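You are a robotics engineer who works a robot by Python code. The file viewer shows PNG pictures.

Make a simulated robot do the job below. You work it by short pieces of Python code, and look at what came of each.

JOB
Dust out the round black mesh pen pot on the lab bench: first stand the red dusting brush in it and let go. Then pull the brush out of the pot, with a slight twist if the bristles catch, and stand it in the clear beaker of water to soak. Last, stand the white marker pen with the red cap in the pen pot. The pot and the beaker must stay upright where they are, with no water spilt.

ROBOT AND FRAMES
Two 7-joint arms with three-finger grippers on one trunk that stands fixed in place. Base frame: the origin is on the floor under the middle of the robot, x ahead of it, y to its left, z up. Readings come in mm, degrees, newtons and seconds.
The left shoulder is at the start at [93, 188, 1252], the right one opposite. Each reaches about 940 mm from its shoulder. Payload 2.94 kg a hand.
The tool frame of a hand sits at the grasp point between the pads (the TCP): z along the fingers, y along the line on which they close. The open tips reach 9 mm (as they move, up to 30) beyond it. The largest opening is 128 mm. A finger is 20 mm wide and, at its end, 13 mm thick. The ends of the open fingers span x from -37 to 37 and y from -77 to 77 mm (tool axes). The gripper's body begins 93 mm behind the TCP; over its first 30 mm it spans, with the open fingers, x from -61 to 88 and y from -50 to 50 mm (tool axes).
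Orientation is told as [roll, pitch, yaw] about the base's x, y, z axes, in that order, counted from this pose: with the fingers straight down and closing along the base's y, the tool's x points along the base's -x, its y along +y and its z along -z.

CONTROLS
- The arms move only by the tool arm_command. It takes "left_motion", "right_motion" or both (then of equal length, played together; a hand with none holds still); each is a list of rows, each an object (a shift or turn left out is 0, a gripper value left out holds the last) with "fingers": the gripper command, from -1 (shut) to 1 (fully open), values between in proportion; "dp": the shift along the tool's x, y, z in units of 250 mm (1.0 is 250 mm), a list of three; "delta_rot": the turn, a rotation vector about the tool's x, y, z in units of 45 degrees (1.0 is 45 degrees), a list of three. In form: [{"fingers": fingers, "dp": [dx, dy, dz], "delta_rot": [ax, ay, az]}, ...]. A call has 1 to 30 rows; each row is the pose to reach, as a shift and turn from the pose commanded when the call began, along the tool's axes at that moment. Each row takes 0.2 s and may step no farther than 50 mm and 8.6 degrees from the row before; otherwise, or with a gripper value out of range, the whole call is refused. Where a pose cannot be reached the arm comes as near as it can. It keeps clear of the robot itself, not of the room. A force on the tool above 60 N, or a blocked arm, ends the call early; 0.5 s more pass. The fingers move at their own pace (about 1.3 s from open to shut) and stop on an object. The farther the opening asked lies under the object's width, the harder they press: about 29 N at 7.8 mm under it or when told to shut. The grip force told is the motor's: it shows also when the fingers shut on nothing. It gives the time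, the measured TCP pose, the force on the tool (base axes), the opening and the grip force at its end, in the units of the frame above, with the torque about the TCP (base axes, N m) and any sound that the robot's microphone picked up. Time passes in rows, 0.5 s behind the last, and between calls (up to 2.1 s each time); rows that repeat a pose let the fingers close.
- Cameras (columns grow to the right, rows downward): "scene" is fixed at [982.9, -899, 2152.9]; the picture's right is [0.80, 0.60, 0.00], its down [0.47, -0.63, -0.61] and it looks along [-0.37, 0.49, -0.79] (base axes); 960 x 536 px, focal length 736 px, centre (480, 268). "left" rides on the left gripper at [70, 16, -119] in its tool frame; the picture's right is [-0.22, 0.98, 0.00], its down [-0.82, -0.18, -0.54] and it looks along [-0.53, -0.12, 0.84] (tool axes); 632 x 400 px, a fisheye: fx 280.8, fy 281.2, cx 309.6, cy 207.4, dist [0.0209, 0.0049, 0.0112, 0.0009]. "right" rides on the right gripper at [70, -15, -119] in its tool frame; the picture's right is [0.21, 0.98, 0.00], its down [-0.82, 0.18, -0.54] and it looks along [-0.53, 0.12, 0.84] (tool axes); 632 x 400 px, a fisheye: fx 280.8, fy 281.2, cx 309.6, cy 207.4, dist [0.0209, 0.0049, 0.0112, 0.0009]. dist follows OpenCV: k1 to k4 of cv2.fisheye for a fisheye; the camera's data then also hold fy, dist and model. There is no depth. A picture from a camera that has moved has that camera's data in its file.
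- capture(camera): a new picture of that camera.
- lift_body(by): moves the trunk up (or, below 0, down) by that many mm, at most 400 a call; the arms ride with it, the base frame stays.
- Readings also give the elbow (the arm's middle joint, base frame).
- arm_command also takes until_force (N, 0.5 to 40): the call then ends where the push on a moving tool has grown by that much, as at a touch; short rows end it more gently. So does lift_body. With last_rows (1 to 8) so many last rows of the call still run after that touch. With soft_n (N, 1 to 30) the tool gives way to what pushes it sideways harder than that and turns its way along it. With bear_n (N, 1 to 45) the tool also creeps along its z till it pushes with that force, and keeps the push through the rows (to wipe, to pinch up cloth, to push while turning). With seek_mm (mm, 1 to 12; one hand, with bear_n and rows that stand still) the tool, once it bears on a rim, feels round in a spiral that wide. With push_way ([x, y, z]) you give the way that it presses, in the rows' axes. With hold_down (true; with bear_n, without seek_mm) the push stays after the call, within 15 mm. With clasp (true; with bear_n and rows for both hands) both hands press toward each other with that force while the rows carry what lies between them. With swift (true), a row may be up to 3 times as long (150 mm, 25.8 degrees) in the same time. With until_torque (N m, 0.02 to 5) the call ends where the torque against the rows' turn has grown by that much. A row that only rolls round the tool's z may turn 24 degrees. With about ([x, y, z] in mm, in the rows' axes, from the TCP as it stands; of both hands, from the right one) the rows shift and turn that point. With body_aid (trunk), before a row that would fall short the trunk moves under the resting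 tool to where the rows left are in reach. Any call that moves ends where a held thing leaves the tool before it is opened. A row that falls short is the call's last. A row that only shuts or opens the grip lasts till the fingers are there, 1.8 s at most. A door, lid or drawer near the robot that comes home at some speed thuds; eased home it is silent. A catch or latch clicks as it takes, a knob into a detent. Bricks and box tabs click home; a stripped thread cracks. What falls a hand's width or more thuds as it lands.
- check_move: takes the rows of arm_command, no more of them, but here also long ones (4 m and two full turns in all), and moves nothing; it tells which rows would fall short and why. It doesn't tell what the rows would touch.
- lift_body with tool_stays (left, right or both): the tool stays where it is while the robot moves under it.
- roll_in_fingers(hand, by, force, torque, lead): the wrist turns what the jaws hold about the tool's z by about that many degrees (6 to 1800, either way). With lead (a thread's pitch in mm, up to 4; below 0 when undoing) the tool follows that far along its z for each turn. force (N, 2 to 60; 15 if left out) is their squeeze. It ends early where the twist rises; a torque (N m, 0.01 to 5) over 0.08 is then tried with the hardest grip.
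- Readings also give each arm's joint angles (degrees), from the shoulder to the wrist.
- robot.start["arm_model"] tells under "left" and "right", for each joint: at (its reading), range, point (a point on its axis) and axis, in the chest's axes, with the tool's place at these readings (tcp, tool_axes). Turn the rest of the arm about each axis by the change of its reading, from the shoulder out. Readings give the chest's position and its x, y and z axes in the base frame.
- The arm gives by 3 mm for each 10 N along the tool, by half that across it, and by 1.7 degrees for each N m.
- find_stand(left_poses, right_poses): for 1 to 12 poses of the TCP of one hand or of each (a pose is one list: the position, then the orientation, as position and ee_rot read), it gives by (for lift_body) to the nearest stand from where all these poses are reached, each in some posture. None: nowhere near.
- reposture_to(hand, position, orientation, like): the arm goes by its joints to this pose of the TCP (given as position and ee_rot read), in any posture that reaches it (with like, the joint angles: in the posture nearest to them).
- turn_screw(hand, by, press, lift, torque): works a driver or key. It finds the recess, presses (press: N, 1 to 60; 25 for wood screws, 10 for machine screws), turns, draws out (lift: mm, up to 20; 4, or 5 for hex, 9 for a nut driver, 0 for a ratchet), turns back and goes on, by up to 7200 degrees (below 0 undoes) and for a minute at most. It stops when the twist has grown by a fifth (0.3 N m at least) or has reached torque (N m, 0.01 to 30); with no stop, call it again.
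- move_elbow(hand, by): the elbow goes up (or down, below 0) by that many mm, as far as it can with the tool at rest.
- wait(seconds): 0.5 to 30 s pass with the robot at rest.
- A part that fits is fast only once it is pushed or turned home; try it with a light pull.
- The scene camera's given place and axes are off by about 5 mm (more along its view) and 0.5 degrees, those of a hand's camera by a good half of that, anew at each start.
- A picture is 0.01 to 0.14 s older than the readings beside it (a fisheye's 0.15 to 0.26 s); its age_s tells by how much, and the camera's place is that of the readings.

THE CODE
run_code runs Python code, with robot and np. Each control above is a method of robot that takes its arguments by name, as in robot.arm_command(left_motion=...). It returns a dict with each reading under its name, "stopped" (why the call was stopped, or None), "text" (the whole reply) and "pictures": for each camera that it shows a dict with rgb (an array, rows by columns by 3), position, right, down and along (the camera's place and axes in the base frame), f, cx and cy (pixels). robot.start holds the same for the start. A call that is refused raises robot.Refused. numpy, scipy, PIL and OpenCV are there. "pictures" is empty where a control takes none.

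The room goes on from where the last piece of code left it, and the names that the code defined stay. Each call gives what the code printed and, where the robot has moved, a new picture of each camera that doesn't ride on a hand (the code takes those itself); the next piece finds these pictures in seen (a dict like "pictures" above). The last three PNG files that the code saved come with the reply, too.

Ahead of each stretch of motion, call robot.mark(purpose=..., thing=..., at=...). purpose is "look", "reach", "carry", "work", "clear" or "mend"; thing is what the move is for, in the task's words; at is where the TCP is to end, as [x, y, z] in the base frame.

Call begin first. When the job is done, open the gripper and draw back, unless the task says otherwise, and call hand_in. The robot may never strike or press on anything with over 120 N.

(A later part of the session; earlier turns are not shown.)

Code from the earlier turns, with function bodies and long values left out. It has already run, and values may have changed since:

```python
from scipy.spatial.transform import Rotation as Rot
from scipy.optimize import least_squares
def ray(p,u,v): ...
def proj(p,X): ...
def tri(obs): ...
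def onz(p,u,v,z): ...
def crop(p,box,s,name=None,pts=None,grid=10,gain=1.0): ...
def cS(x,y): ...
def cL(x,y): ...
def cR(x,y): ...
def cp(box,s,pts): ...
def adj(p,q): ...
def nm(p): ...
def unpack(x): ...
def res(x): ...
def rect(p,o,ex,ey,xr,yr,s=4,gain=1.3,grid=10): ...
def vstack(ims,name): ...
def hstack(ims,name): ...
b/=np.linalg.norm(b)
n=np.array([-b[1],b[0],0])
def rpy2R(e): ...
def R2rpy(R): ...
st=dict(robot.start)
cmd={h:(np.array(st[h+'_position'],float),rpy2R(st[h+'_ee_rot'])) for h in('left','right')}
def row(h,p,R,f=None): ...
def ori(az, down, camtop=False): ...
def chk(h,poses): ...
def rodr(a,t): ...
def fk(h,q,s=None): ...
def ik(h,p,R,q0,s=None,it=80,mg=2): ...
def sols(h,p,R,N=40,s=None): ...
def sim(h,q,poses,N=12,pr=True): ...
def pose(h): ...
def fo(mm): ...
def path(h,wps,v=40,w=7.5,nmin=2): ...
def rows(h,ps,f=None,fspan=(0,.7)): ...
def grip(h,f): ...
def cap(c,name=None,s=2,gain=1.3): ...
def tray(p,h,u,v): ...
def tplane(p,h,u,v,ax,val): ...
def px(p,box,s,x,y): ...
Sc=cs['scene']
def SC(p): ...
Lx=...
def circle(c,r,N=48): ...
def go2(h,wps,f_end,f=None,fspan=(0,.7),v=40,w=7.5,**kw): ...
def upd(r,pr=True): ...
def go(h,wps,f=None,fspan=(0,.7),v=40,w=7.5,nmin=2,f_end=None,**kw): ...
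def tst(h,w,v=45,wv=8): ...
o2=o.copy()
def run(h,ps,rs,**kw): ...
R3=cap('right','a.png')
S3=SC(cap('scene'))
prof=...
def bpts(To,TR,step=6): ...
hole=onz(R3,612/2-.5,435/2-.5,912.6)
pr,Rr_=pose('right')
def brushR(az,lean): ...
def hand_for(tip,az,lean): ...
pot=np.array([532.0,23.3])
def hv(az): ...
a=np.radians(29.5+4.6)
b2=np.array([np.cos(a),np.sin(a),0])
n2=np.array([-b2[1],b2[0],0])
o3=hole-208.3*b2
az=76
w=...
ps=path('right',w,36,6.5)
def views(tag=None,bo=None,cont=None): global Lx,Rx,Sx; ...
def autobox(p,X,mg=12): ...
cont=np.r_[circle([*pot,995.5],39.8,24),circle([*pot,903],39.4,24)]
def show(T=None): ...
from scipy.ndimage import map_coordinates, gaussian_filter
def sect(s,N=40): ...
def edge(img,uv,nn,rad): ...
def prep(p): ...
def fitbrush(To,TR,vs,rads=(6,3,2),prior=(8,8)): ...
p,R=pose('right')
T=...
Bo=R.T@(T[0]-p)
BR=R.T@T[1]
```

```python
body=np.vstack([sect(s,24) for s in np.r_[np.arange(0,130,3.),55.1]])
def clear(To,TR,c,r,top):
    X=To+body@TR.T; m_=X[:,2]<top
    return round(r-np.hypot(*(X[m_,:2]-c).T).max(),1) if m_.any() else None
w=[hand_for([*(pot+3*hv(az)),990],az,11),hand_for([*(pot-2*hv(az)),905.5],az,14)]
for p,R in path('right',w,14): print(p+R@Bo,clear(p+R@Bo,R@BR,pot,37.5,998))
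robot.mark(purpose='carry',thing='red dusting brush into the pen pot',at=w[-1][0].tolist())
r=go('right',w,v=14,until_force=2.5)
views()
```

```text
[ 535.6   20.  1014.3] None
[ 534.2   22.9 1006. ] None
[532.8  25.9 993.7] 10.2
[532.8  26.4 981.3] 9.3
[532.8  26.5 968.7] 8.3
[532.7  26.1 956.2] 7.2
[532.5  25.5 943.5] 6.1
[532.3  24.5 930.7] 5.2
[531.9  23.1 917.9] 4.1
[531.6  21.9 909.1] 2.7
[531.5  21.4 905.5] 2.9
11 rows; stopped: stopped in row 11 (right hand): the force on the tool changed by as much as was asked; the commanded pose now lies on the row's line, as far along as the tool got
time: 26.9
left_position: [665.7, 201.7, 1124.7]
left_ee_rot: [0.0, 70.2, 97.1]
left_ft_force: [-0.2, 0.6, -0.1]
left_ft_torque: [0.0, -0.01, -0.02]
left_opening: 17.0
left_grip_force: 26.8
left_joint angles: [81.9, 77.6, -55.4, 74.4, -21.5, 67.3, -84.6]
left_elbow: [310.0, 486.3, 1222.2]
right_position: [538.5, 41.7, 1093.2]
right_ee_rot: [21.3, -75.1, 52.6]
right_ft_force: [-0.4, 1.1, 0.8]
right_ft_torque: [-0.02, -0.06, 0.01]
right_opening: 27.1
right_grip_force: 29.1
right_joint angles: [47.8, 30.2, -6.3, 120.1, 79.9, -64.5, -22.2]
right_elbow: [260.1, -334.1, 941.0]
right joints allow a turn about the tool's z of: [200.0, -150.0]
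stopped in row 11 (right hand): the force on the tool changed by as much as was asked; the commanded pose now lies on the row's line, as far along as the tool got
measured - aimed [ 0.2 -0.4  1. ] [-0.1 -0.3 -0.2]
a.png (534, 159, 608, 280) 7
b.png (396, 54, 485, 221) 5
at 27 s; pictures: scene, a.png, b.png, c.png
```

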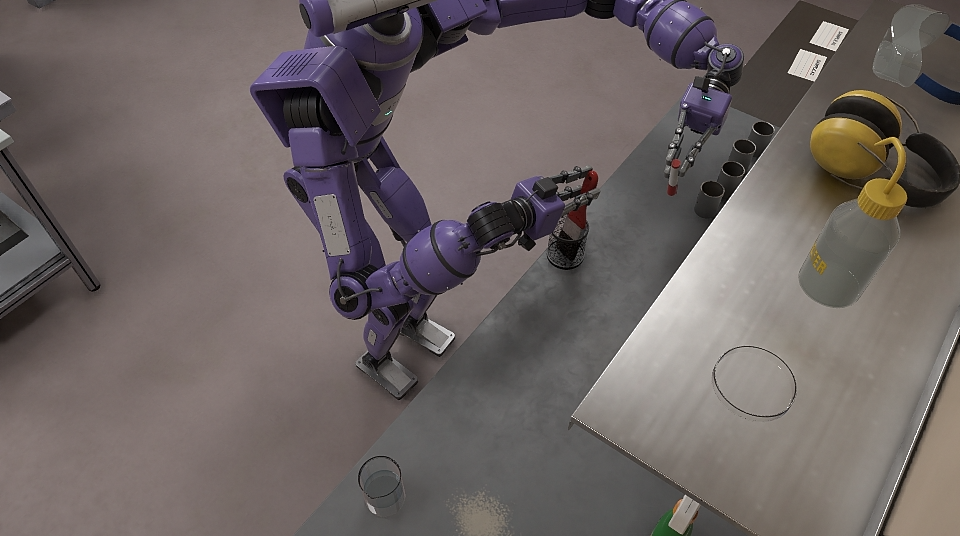

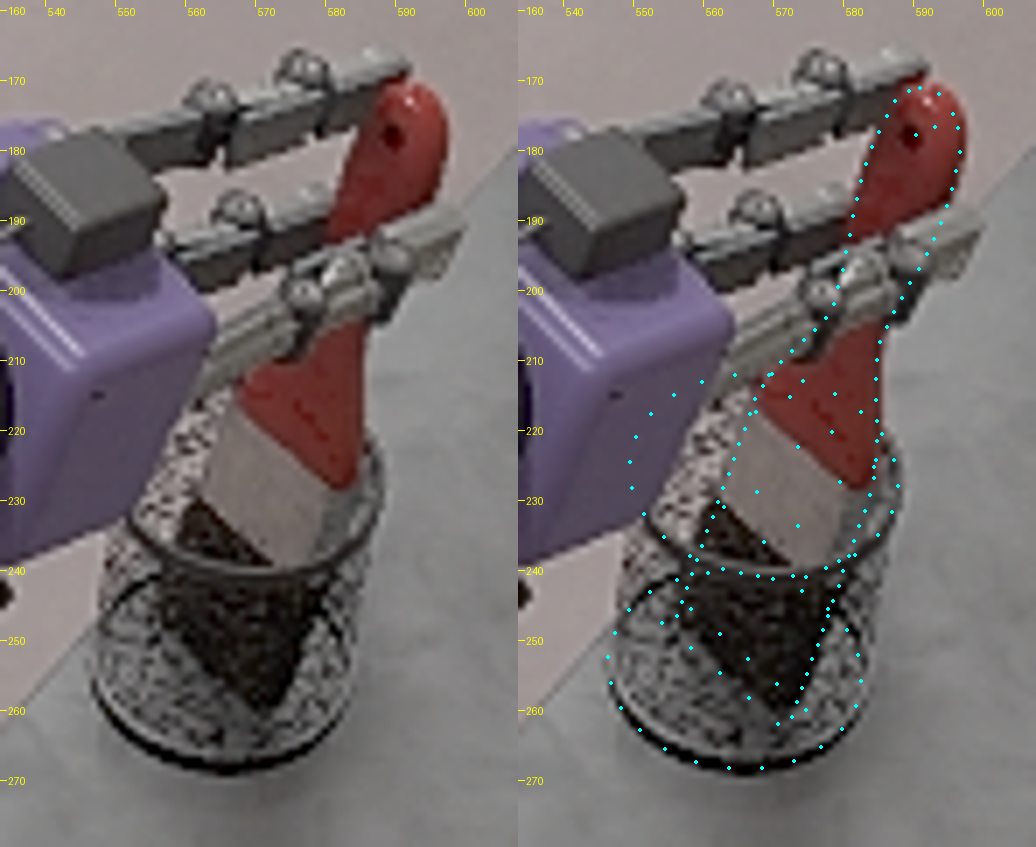

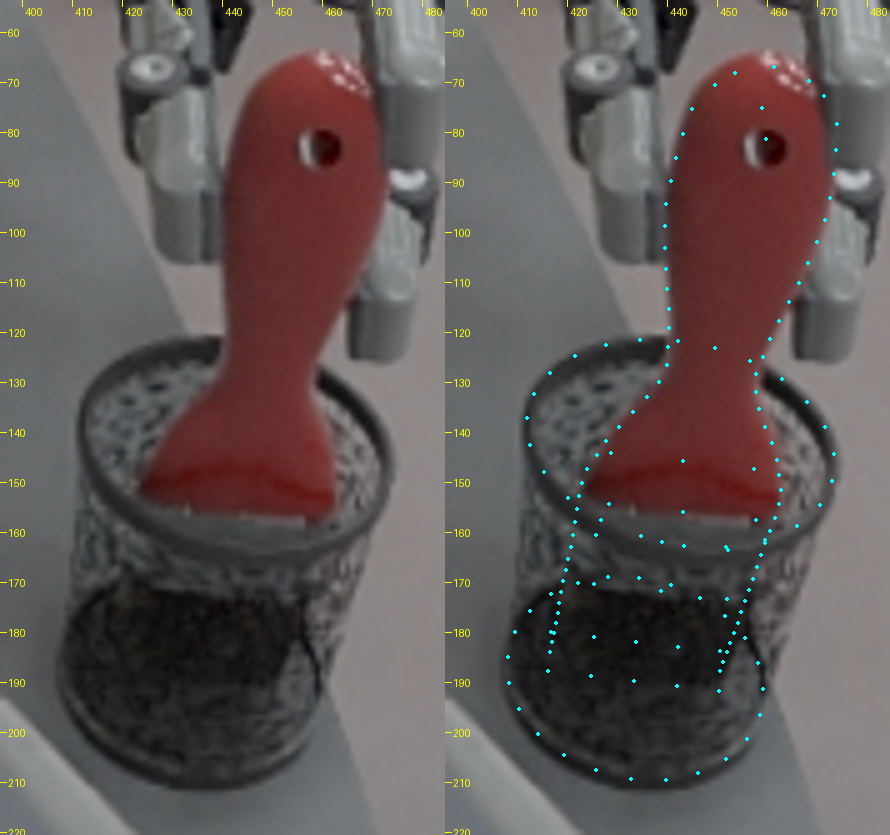

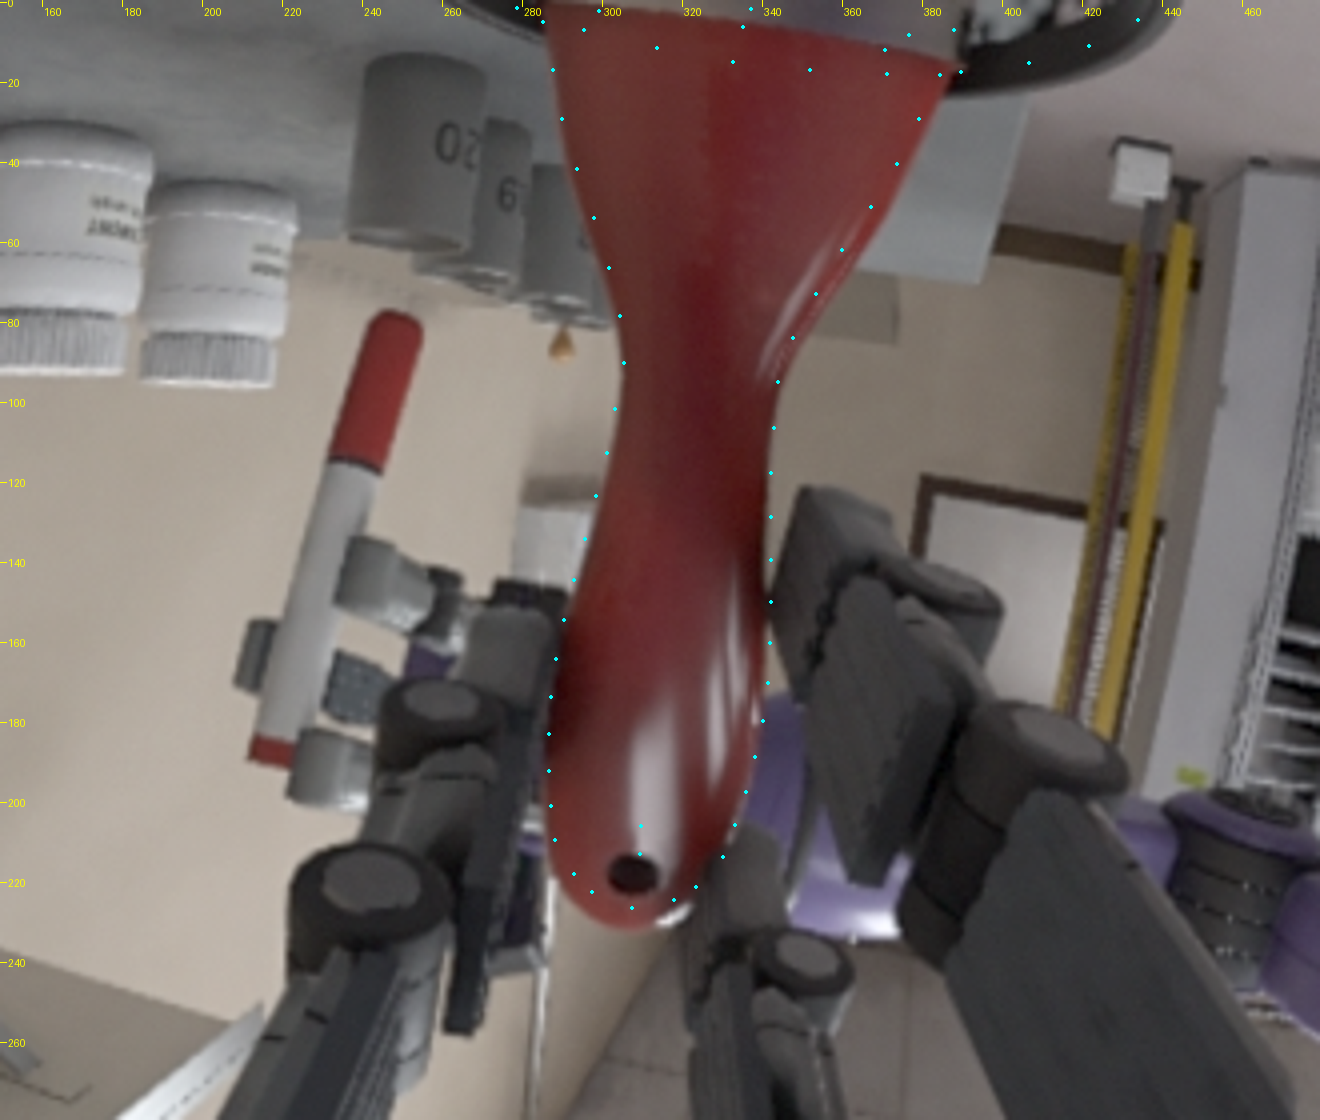

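```python
p_,R_=cmd['right']; back=p_-50*R_[:,2]
robot.mark(purpose='clear',thing='red dusting brush standing in the pen pot',at=back.tolist())
ps=path('right',[(back,R_)],16)
rs=[row('right',p_,R_,fo(46))]+[row('right',p,R,fo(46+(100-46)*(i+1)/len(ps))) for i,(p,R) in enumerate(ps)]
Tin=(p_+R_@Bo,R_@BR)
r=run('right',ps,rs)
upd(robot.wait(seconds=1.0),False)
views(); show(Tin)
```

```text
7 rows; stopped: None
time: 29.4
left_position: [665.7, 201.6, 1124.8]
left_ee_rot: [0.0, 70.2, 97.1]
left_ft_force: [0.4, 0.3, 0.0]
left_ft_torque: [0.02, 0.01, 0.0]
left_opening: 17.0
left_grip_force: 26.7
left_joint angles: [81.9, 77.6, -55.4, 74.4, -21.6, 67.3, -84.6]
left_elbow: [310.0, 486.3, 1222.2]
right_position: [525.2, -5.2, 1105.3]
right_ee_rot: [21.5, -74.5, 52.2]
right_ft_force: [-1.1, -0.1, 0.6]
right_ft_torque: [0.03, -0.01, -0.01]
right_opening: 100.4
right_grip_force: 0.1
right_joint angles: [44.8, 34.7, -0.4, 122.8, 86.1, -66.8, -22.5]
right_elbow: [245.4, -369.6, 948.1]
right joints allow a turn about the tool's z of: [200.0, -150.0]
measured - aimed [-0.4 -0.1  0.1] [0.2 0.5 0.3]
a.png (524, 165, 599, 281) 7
b.png (396, 22, 485, 221) 4
a.png (534, 159, 608, 280) 7
b.png (396, 55, 486, 221) 5
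at 30 s; pictures: scene, a.png, b.png, c.png
```

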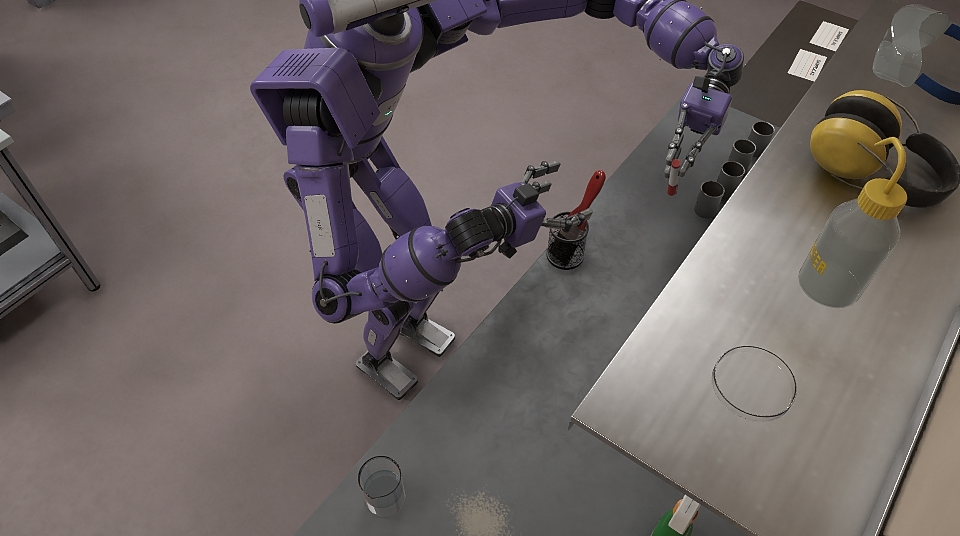

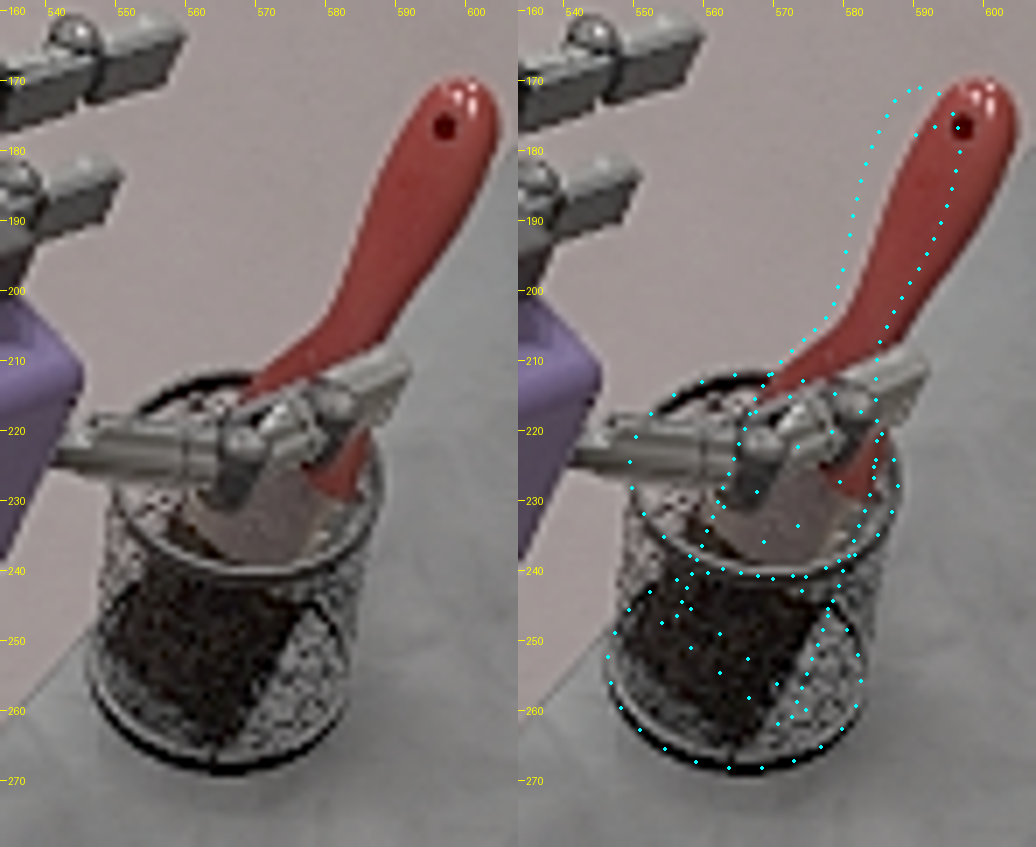

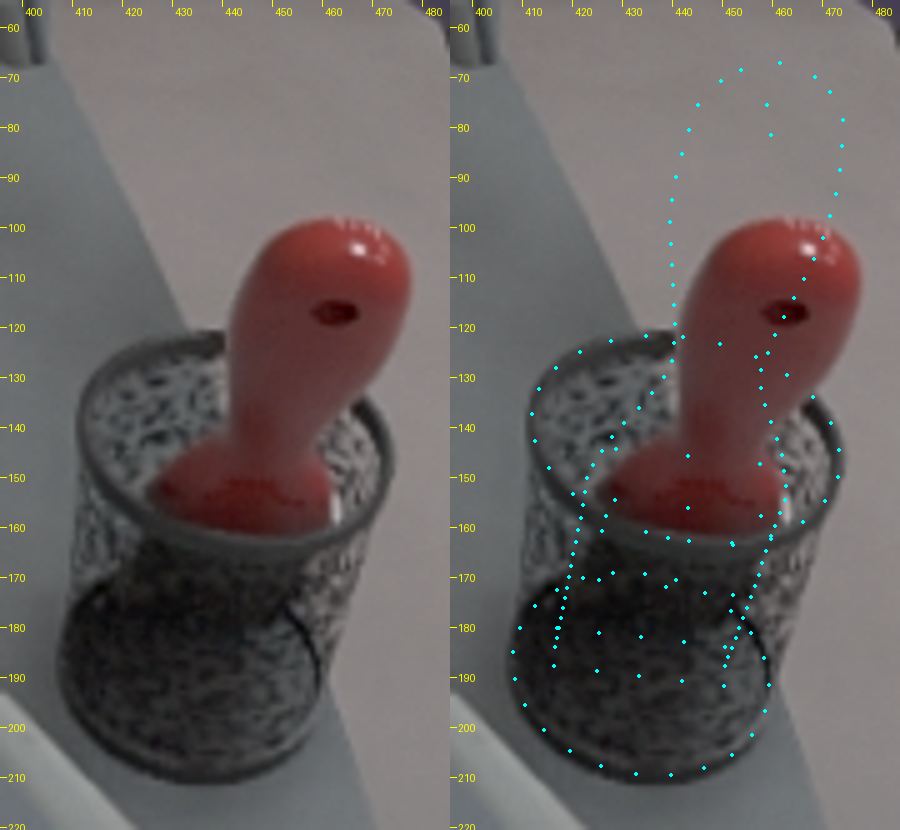

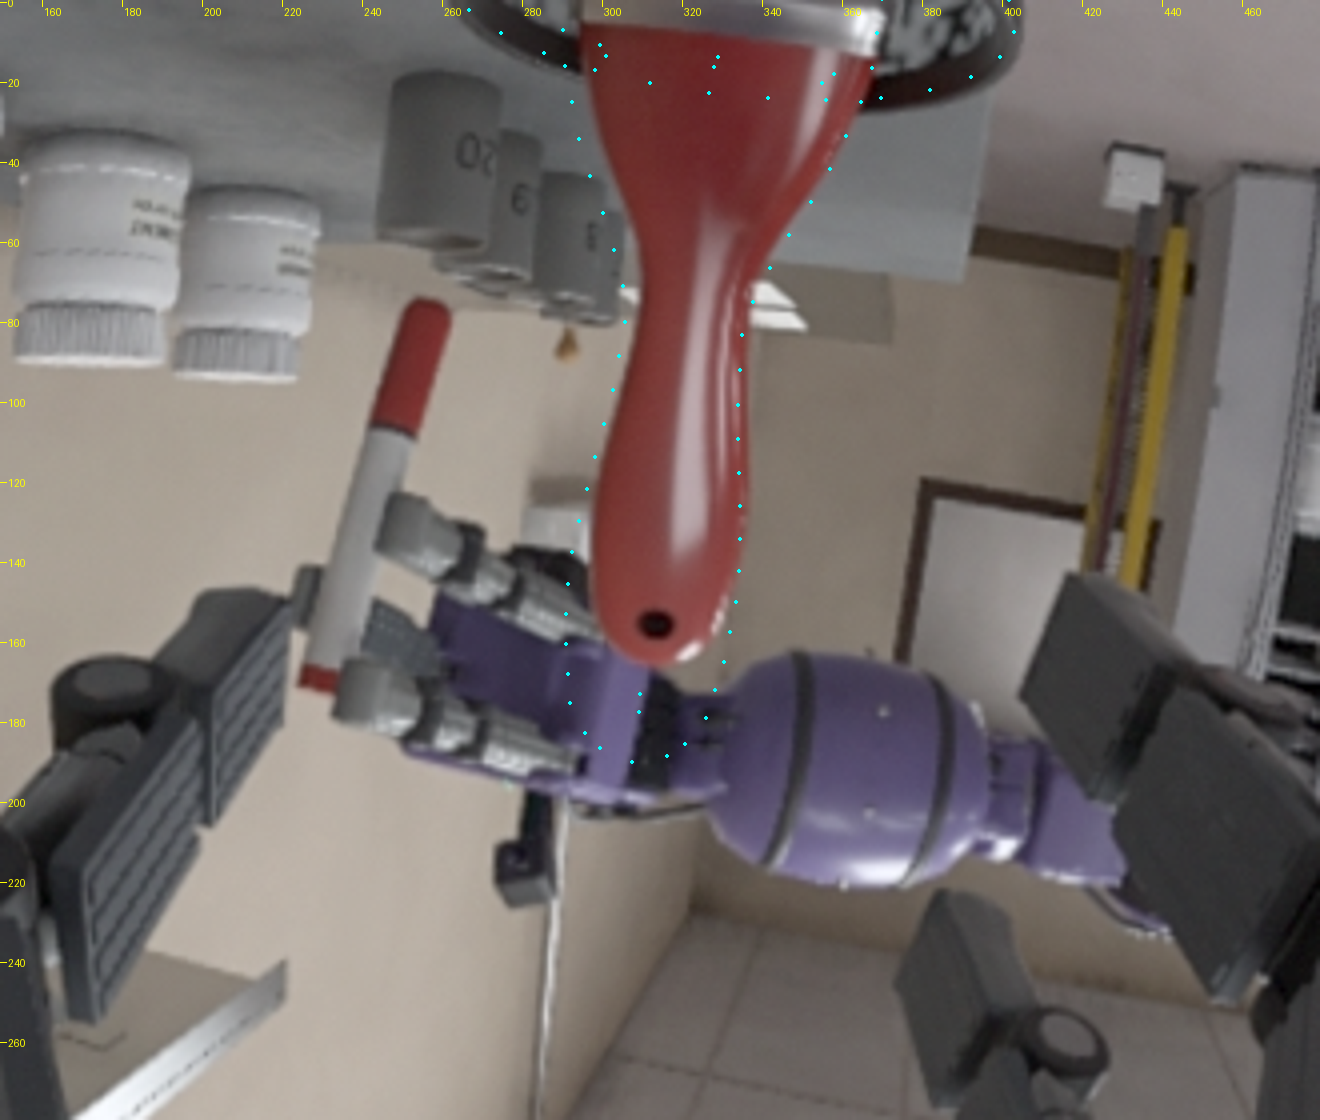

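```python
T=fitbrush(np.array([*(pot-20*hv(az)),907]),brushR(az,25),[(Sx,[8,15,25,35,125,135,145,155,165,175,185,195,203,210],.5,[0]),(Lx,[150,160,170,180,190,200,208],1,[]),(Rx,[110,118,126,134,142,150,160,170,180,195,205],1,[93,221.3])],rads=(6,4,3,2))
show(T)
print('lean',np.degrees(np.arccos(T[1][2,0])),'az',np.degrees(np.arctan2(T[1][1,0],T[1][0,0])),'width axis',np.round(T[1][:,1],3).tolist(),clear(*T,pot,37.5,998))
Bo_old,BR_old=Bo.copy(),BR.copy()
BR=Rot.from_euler('z',-5.7,degrees=True).as_matrix()@np.diag([-1.,1,-1]); print(np.round(BR,3).tolist())
Bo=np.array([0,1.3,17.])-186*BR[:,0]; print(Bo)
Rg=T[1]@BR.T; pg=T[0]-Rg@Bo; print(pg,R2rpy(Rg))
beak=np.array([573.5,-616.8])
for azb in (25,10,0,-15):
    w=[(pg,Rg),hand_for([*(pot+2*hv(az)),985],az,12),hand_for([*(pot+[3,-15]),1030],az-3,8),hand_for([575,-300,1050],(az+azb)/2,6),hand_for([*beak,1018],azb,5)]
    print(azb); tst('right',w,48,8.4); sim('right',np.array(st['right_joint angles']),w+[hand_for([*(beak-8*hv(azb)),906],azb,12)])
```

```text
fit 75 [ 0.7  1.5 -3.9  1.7  1.5  0.4] med res 0.34 tip [526.9   4.3 907.7] axis [0.1, 0.435, 0.895]
a.png (534, 157, 616, 280) 7
b.png (396, 88, 489, 221) 6
lean 26.4801488021333 az 77.05789187774366 width axis [-0.977, 0.212, 0.006] 0.5
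[[-0.995, 0.099, 0.0], [0.099, 0.995, 0.0], [0.0, 0.0, -1.0]]
[185.1 -17.2  17. ]
[ 543.6   69.9 1081.6] [ 12.  -62.9  64.5]
25
[(544, 70, 1082), (539, 46, 1170), (539, 17, 1216), (578, -299, 1237), (573, -618, 1205)] 25 every row is in reach 
[ 543.6   69.9 1081.6] [ 57.6  32.9 -13.8 116.7  76.1 -72.  -14.6] elbow [ 314.1 -330.9  981.2] err 0.0 min j6 67
[ 539.1   46.3 1170.3] [ 56.1  31.7  -4.1 121.   82.5 -67.  -14.2] elbow [ 306.9 -331.6  975.1] err 0.0 min j6 67
[ 538.9   16.6 1216.4] [ 56.8  33.5   1.5 123.5  84.2 -66.6 -10.1] elbow [ 310.  -343.   984.3] err 0.0 min j6 67
[ 577.6 -298.9 1236.6] [ 40.6  47.2  37.  110.4 100.1 -74.6 -23.3] elbow [ 213.3 -450.4 1002.1] err 0.0 min j6 67
[ 573.4 -618.3 1204.6] [ 34.5  57.1  57.3  75.2  98.5 -78.7 -45.3] elbow [ 171.6 -500.7 1047.7] err 0.0 min j6 75
[ 586.7 -612.  1091.3] [ 32.   51.5  52.9  72.7  94.6 -77.6 -53.2] elbow [ 161.2 -482.2 1015.2] err 0.0 min j6 78
10
[(544, 70, 1082), (539, 46, 1170), (539, 17, 1216), (578, -299, 1237), (573, -618, 1205)] 25 every row is in reach 
[ 543.6   69.9 1081.6] [ 57.6  32.9 -13.8 116.7  76.1 -72.  -14.6] elbow [ 314.1 -330.9  981.2] err 0.0 min j6 67
[ 539.1   46.3 1170.3] [ 56.1  31.7  -4.1 121.   82.5 -67.  -14.2] elbow [ 306.9 -331.6  975.1] err 0.0 min j6 67
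[ 538.9   16.6 1216.4] [ 56.8  33.5   1.5 123.5  84.2 -66.6 -10.1] elbow [ 310.  -343.   984.3] err 0.0 min j6 67
[ 577.7 -299.2 1236.6] [ 38.   46.3  37.5 116.6  92.1 -70.  -16.4] elbow [ 199.5 -449.7  993.7] err 0.0 min j6 67
[ 573.  -618.2 1204.6] [ 29.8  50.9  58.2  91.7  84.3 -66.  -30.8] elbow [ 147.3 -483.  1011.2] err 0.0 min j6 66
[ 587.5 -615.6 1091.3] [ 27.5  45.1  53.6  88.2  81.6 -64.5 -38.3] elbow [ 134.8 -460.3  980.7] err 0.0 min j6 65
0
[(544, 70, 1082), (539, 46, 1170), (539, 17, 1216), (578, -299, 1237), (573, -618, 1205)] 25 every row is in reach 
[ 543.6   69.9 1081.6] [ 57.6  32.9 -13.8 116.7  76.1 -72.  -14.6] elbow [ 314.1 -330.9  981.2] err 0.0 min j6 67
[ 539.1   46.3 1170.3] [ 56.1  31.7  -4.1 121.   82.5 -67.  -14.2] elbow [ 306.9 -331.6  975.1] err 0.0 min j6 67
[ 538.9   16.6 1216.4] [ 56.8  33.5   1.5 123.5  84.2 -66.6 -10.1] elbow [ 310.  -343.   984.3] err 0.0 min j6 67
[ 577.8 -299.5 1236.6] [ 36.7  45.8  37.5 120.6  85.9 -67.7 -11.2] elbow [ 192.1 -448.7  989. ] err 0.0 min j6 67
[ 572.8 -618.1 1204.6] [ 28.1  47.7  56.8 100.7  70.9 -60.  -19. ] elbow [ 137.8 -471.9  994.4] err 0.0 min j6 60
[ 587.5 -618.1 1091.3] [ 25.7  41.8  52.1  96.4  69.3 -57.4 -26.1] elbow [ 122.8 -447.3  964.9] err 0.0 min j6 57
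-15
[(544, 70, 1082), (539, 46, 1170), (539, 17, 1216), (578, -300, 1237), (572, -618, 1205)] 25 every row is in reach 
[ 543.6   69.9 1081.6] [ 57.6  32.9 -13.8 116.7  76.1 -72.  -14.6] elbow [ 314.1 -330.9  981.2] err 0.0 min j6 67
[ 539.1   46.3 1170.3] [ 56.1  31.7  -4.1 121.   82.5 -67.  -14.2] elbow [ 306.9 -331.6  975.1] err 0.0 min j6 67
[ 538.9   16.6 1216.4] [ 56.8  33.5   1.5 123.5  84.2 -66.6 -10.1] elbow [ 310.  -343.   984.3] err 0.0 min j6 67
[ 577.8 -299.8 1236.6] [ 35.4  44.9  36.8 126.2  75.4 -65.6  -2.6] elbow [ 185.1 -445.9  982.9] err 0.0 min j6 66
[ 572.5 -617.9 1204.6] [ 29.3  43.4  53.  111.   45.4 -58.   -0.2] elbow [ 144.5 -451.3  973.9] err 0.0 min j6 58
[ 586.7 -621.7 1091.3] [ 26.   37.4  48.7 105.8  44.3 -53.1  -5.3] elbow [ 123.1 -424.7  945.3] err 0.0 min j6 53
at 30 s; pictures: scene, a.png, b.png, c.png
```

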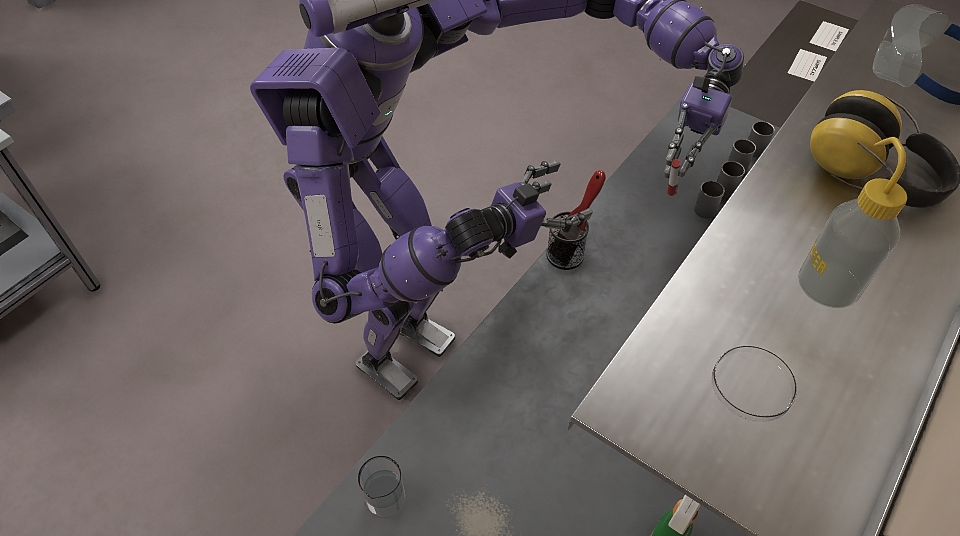

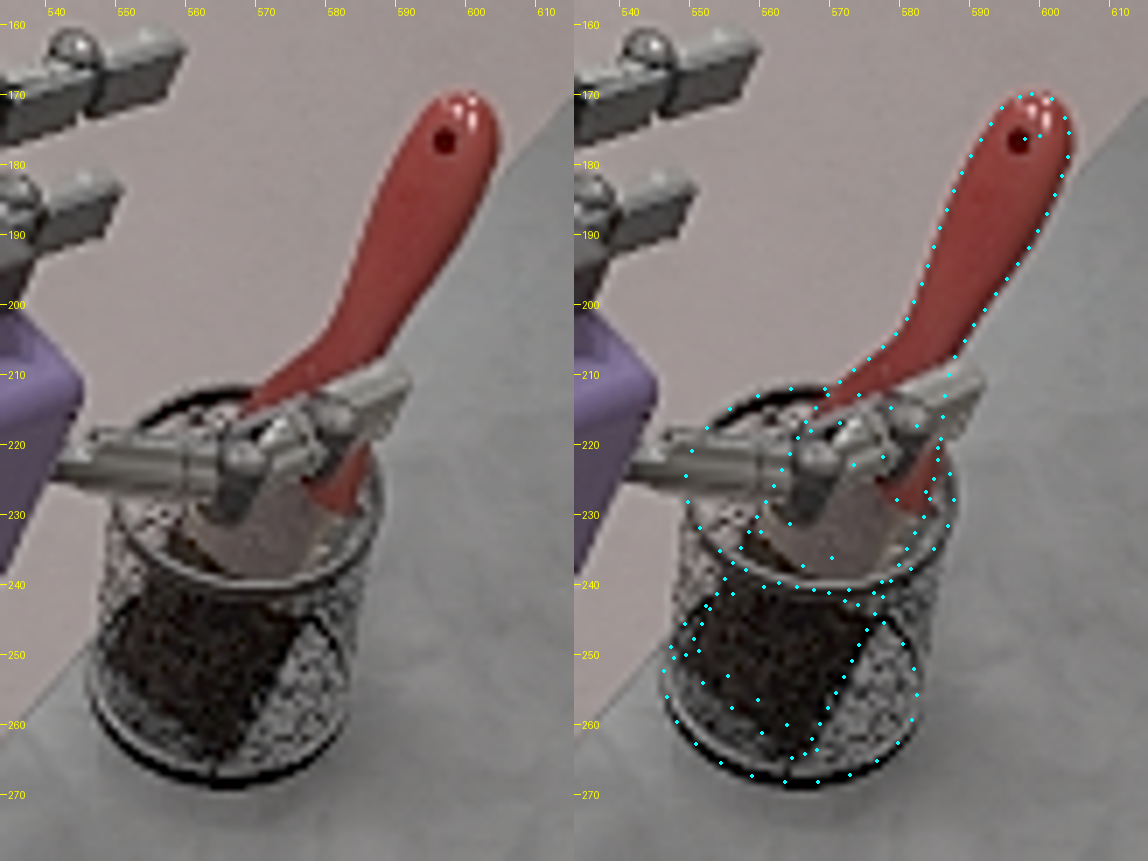

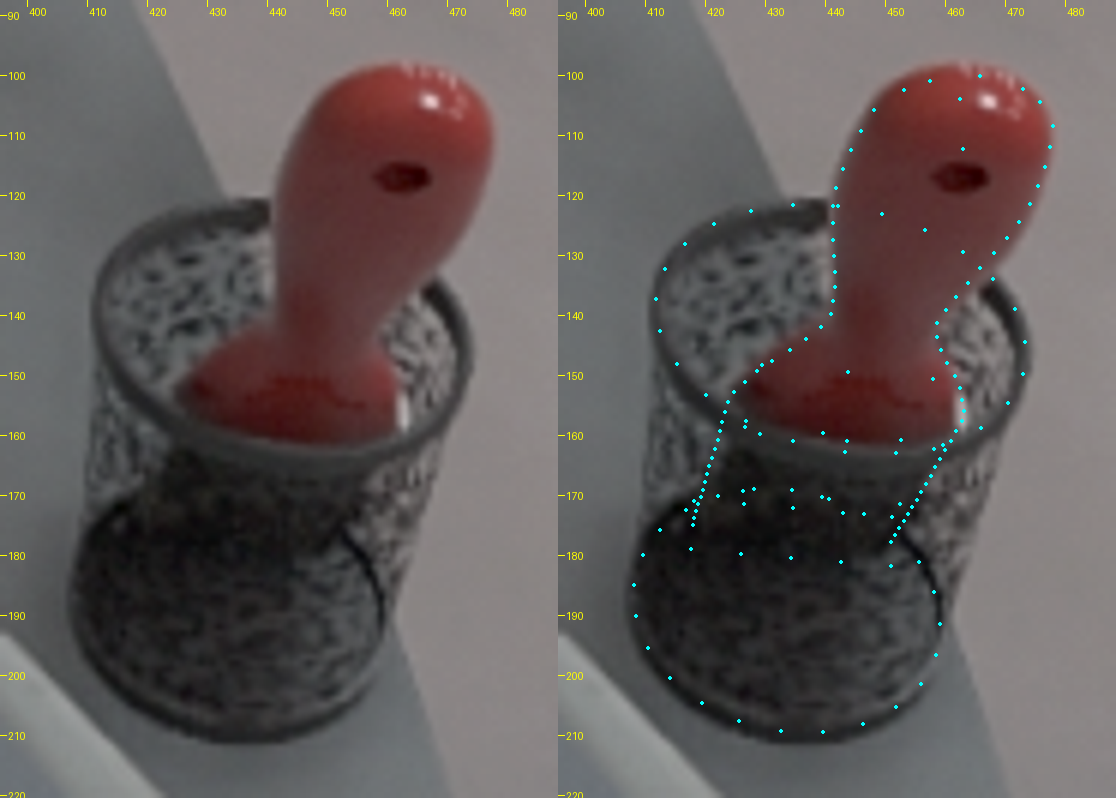

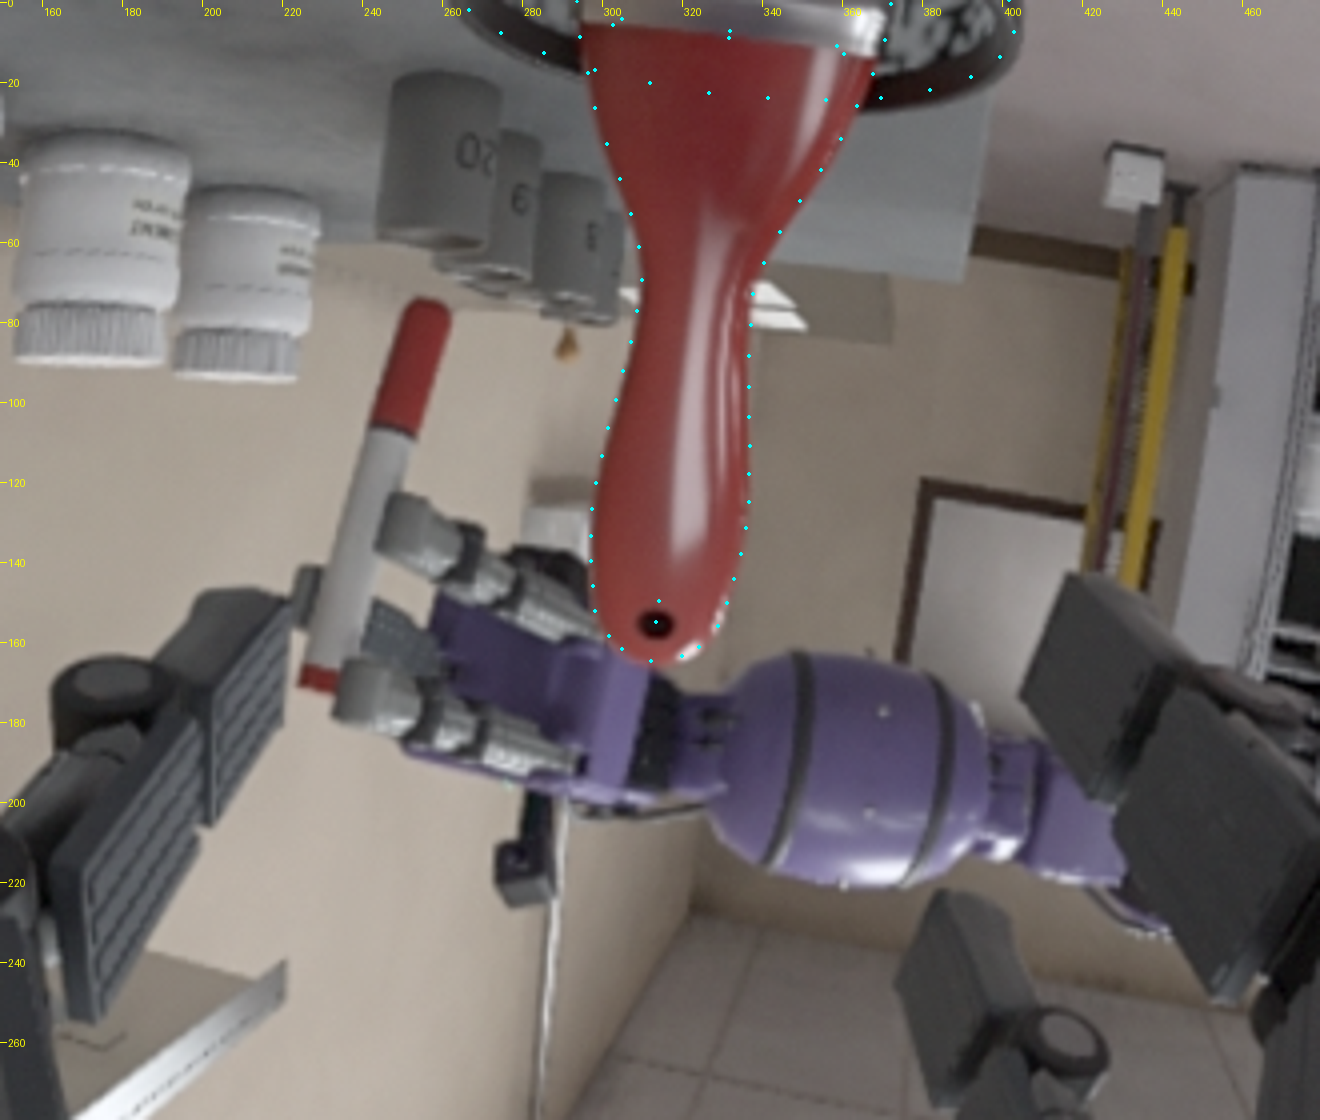

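```python
robot.mark(purpose='reach',thing='red dusting brush standing in the pen pot',at=pg.tolist())
r=go('right',[(pg,Rg)],f=fo(48),fspan=(0,.9),v=22,f_end=fo(16))
views()
p,R=pose('right')
T2=fitbrush(p+R@Bo,R@BR,[(Sx,[8,15,25,35,195,203,210],.5,[0]),(Lx,[150,200,208],1,[]),(Rx,[104,110,118,126,134,142,150,160,195,205],1.5,[93,221.3])],rads=(5,3,2))
print(T2[0]-T[0],np.degrees(Rot.from_matrix(T[1].T@T2[1]).as_rotvec())); show(T2)
```

```text
7 rows; stopped: None
time: 32.9
left_position: [665.7, 201.6, 1124.7]
left_ee_rot: [0.0, 70.2, 97.1]
left_ft_force: [-0.1, -0.2, 0.4]
left_ft_torque: [0.0, -0.07, 0.01]
left_opening: 17.0
left_grip_force: 27.1
left_joint angles: [81.9, 77.6, -55.4, 74.4, -21.6, 67.3, -84.6]
left_elbow: [310.0, 486.3, 1222.2]
right_position: [543.3, 68.7, 1082.3]
right_ee_rot: [12.1, -62.4, 64.5]
right_ft_force: [-0.1, 0.0, -0.4]
right_ft_torque: [0.0, 0.04, 0.02]
right_opening: 27.2
right_grip_force: 28.7
right_joint angles: [58.2, 33.5, -14.1, 116.4, 76.7, -72.0, -14.4]
right_elbow: [314.1, -333.4, 988.8]
right joints allow a turn about the tool's z of: [210.0, -160.0]
measured - aimed [-0.3 -1.2  0.7] [-0.1  0.5  0.1]
a.png (534, 157, 615, 280) 7
b.png (396, 86, 489, 221) 6
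fit 48 [ 0.3 -1.2 -0.8  6.9 -0.5 -0.3] med res 0.46 tip [526.8   3.7 908.2] axis [0.107, 0.432, 0.895]
[-0.2 -0.6  0.5] [ 7.1 -0.1 -0.4]
a.png (534, 158, 616, 280) 7
b.png (396, 86, 488, 221) 6
at 33 s; pictures: scene, a.png, b.png, c.png
```

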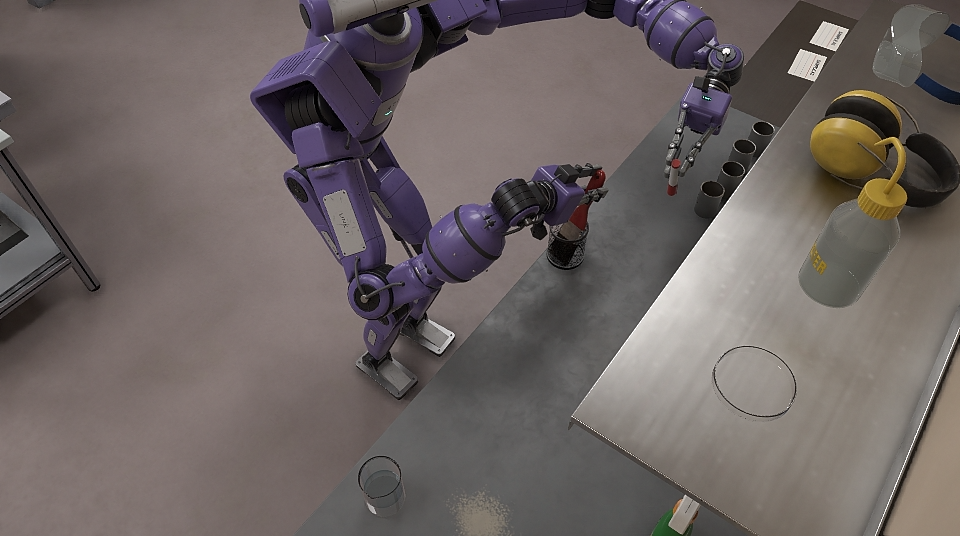

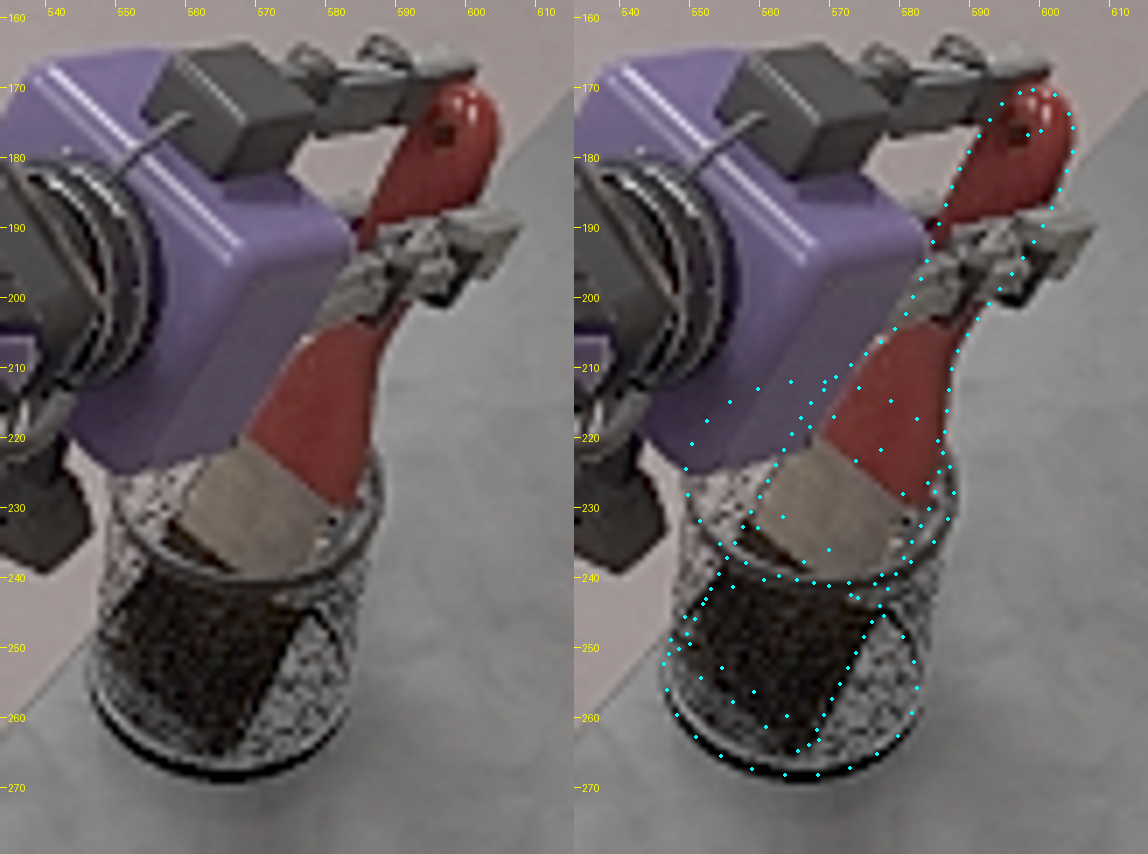

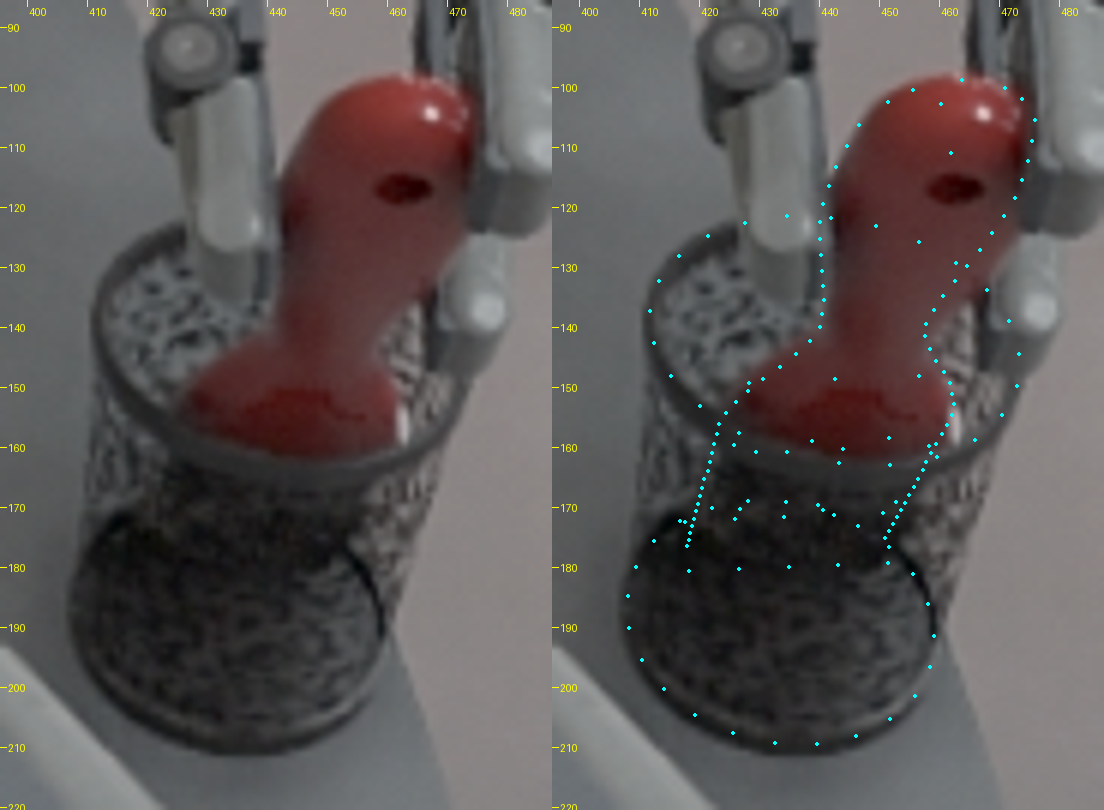

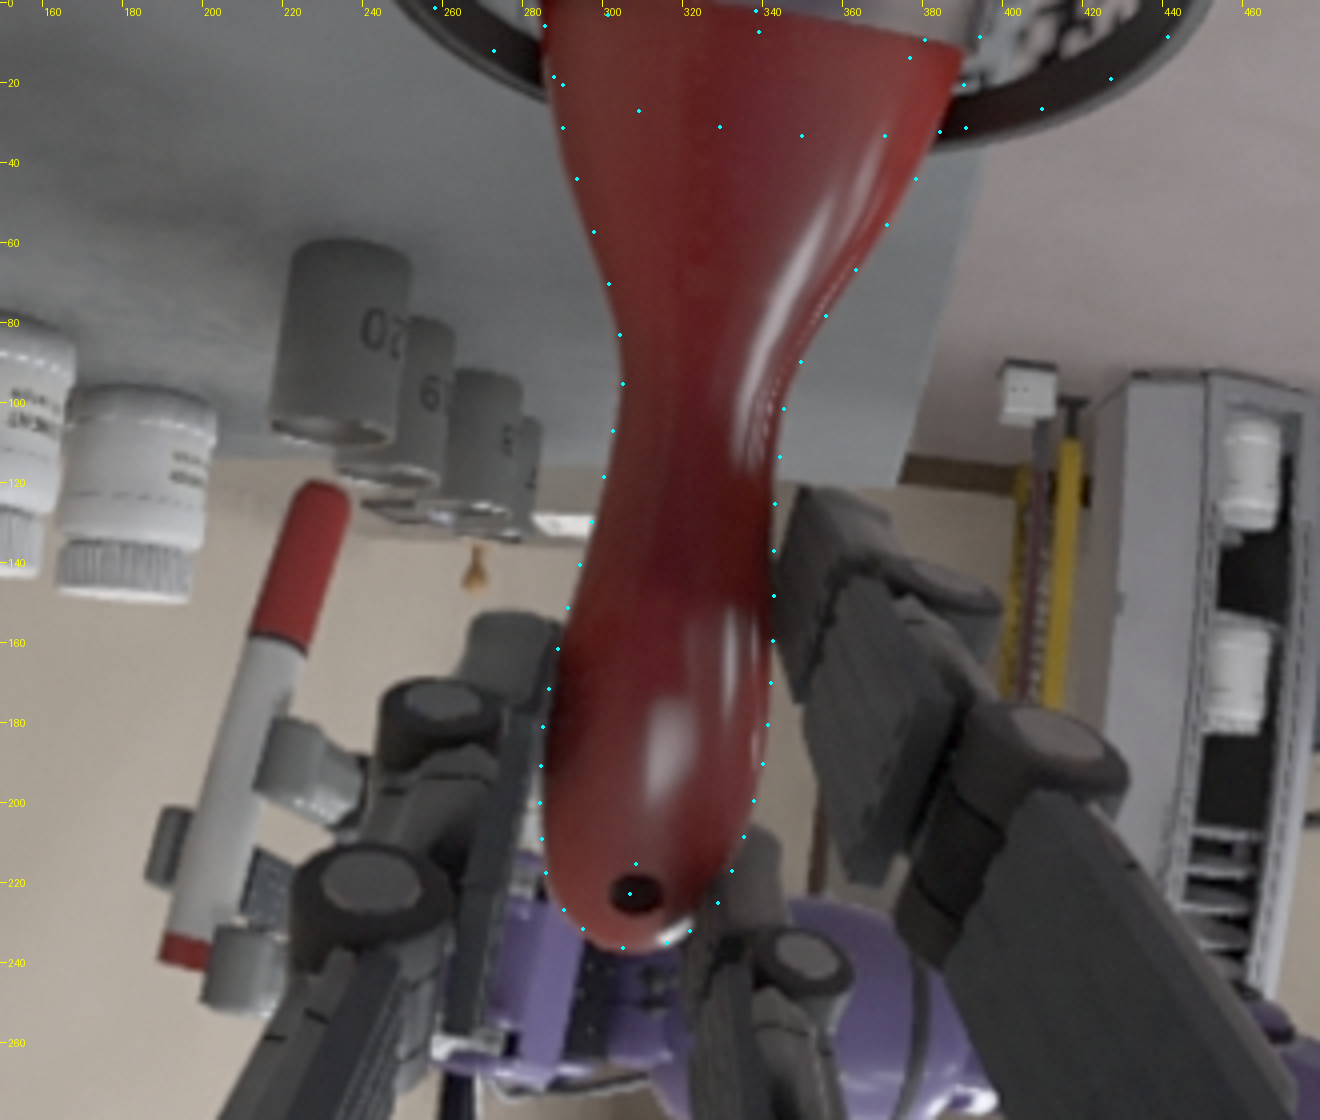

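```python
p,R=pose('right'); Bo=R.T@(T[0]-p); BR=R.T@T[1]; print(Bo)
az=77
w=[hand_for([*(pot-8*hv(az)),938],az,20)]
for p,R in path('right',w,10): print(p+R@Bo,clear(p+R@Bo,R@BR,pot,37.5,998))
robot.mark(purpose='work',thing='pull the red dusting brush out of the pen pot',at=w[-1][0].tolist())
r=go('right',w,v=10,until_force=3)
views()
```

```text
[184.9 -17.5  19.9]
[528.    7.4 908.7] -0.9
[528.4   8.9 914. ] 0.5
[529.   11.1 922. ] 3.1
[529.6  13.3 930.1] 5.1
[530.   14.9 935.7] 6.7
[530.2  15.5 938. ] 6.8
6 rows; stopped: None
time: 34.9
left_position: [665.8, 201.5, 1124.8]
left_ee_rot: [0.0, 70.2, 97.1]
left_ft_force: [0.4, -0.6, -0.1]
left_ft_torque: [0.03, -0.04, 0.02]
left_opening: 17.0
left_grip_force: 26.7
left_joint angles: [81.9, 77.6, -55.4, 74.4, -21.6, 67.3, -84.6]
left_elbow: [310.0, 486.3, 1222.2]
right_position: [541.8, 59.7, 1119.8]
right_ee_rot: [15.2, -68.1, 60.7]
right_ft_force: [0.2, 0.8, -0.6]
right_ft_torque: [0.0, -0.02, 0.0]
right_opening: 27.2
right_grip_force: 29.4
right_joint angles: [57.2, 32.9, -9.7, 118.7, 78.7, -70.5, -13.8]
right_elbow: [312.0, -332.4, 983.5]
right joints allow a turn about the tool's z of: [200.0, -160.0]
measured - aimed [-0.  -0.6  0.8] [0.2 0.6 0.2]
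a.png (534, 145, 615, 280) 6
b.png (396, 35, 494, 221) 4
at 35 s; pictures: scene, a.png, b.png, c.png
```

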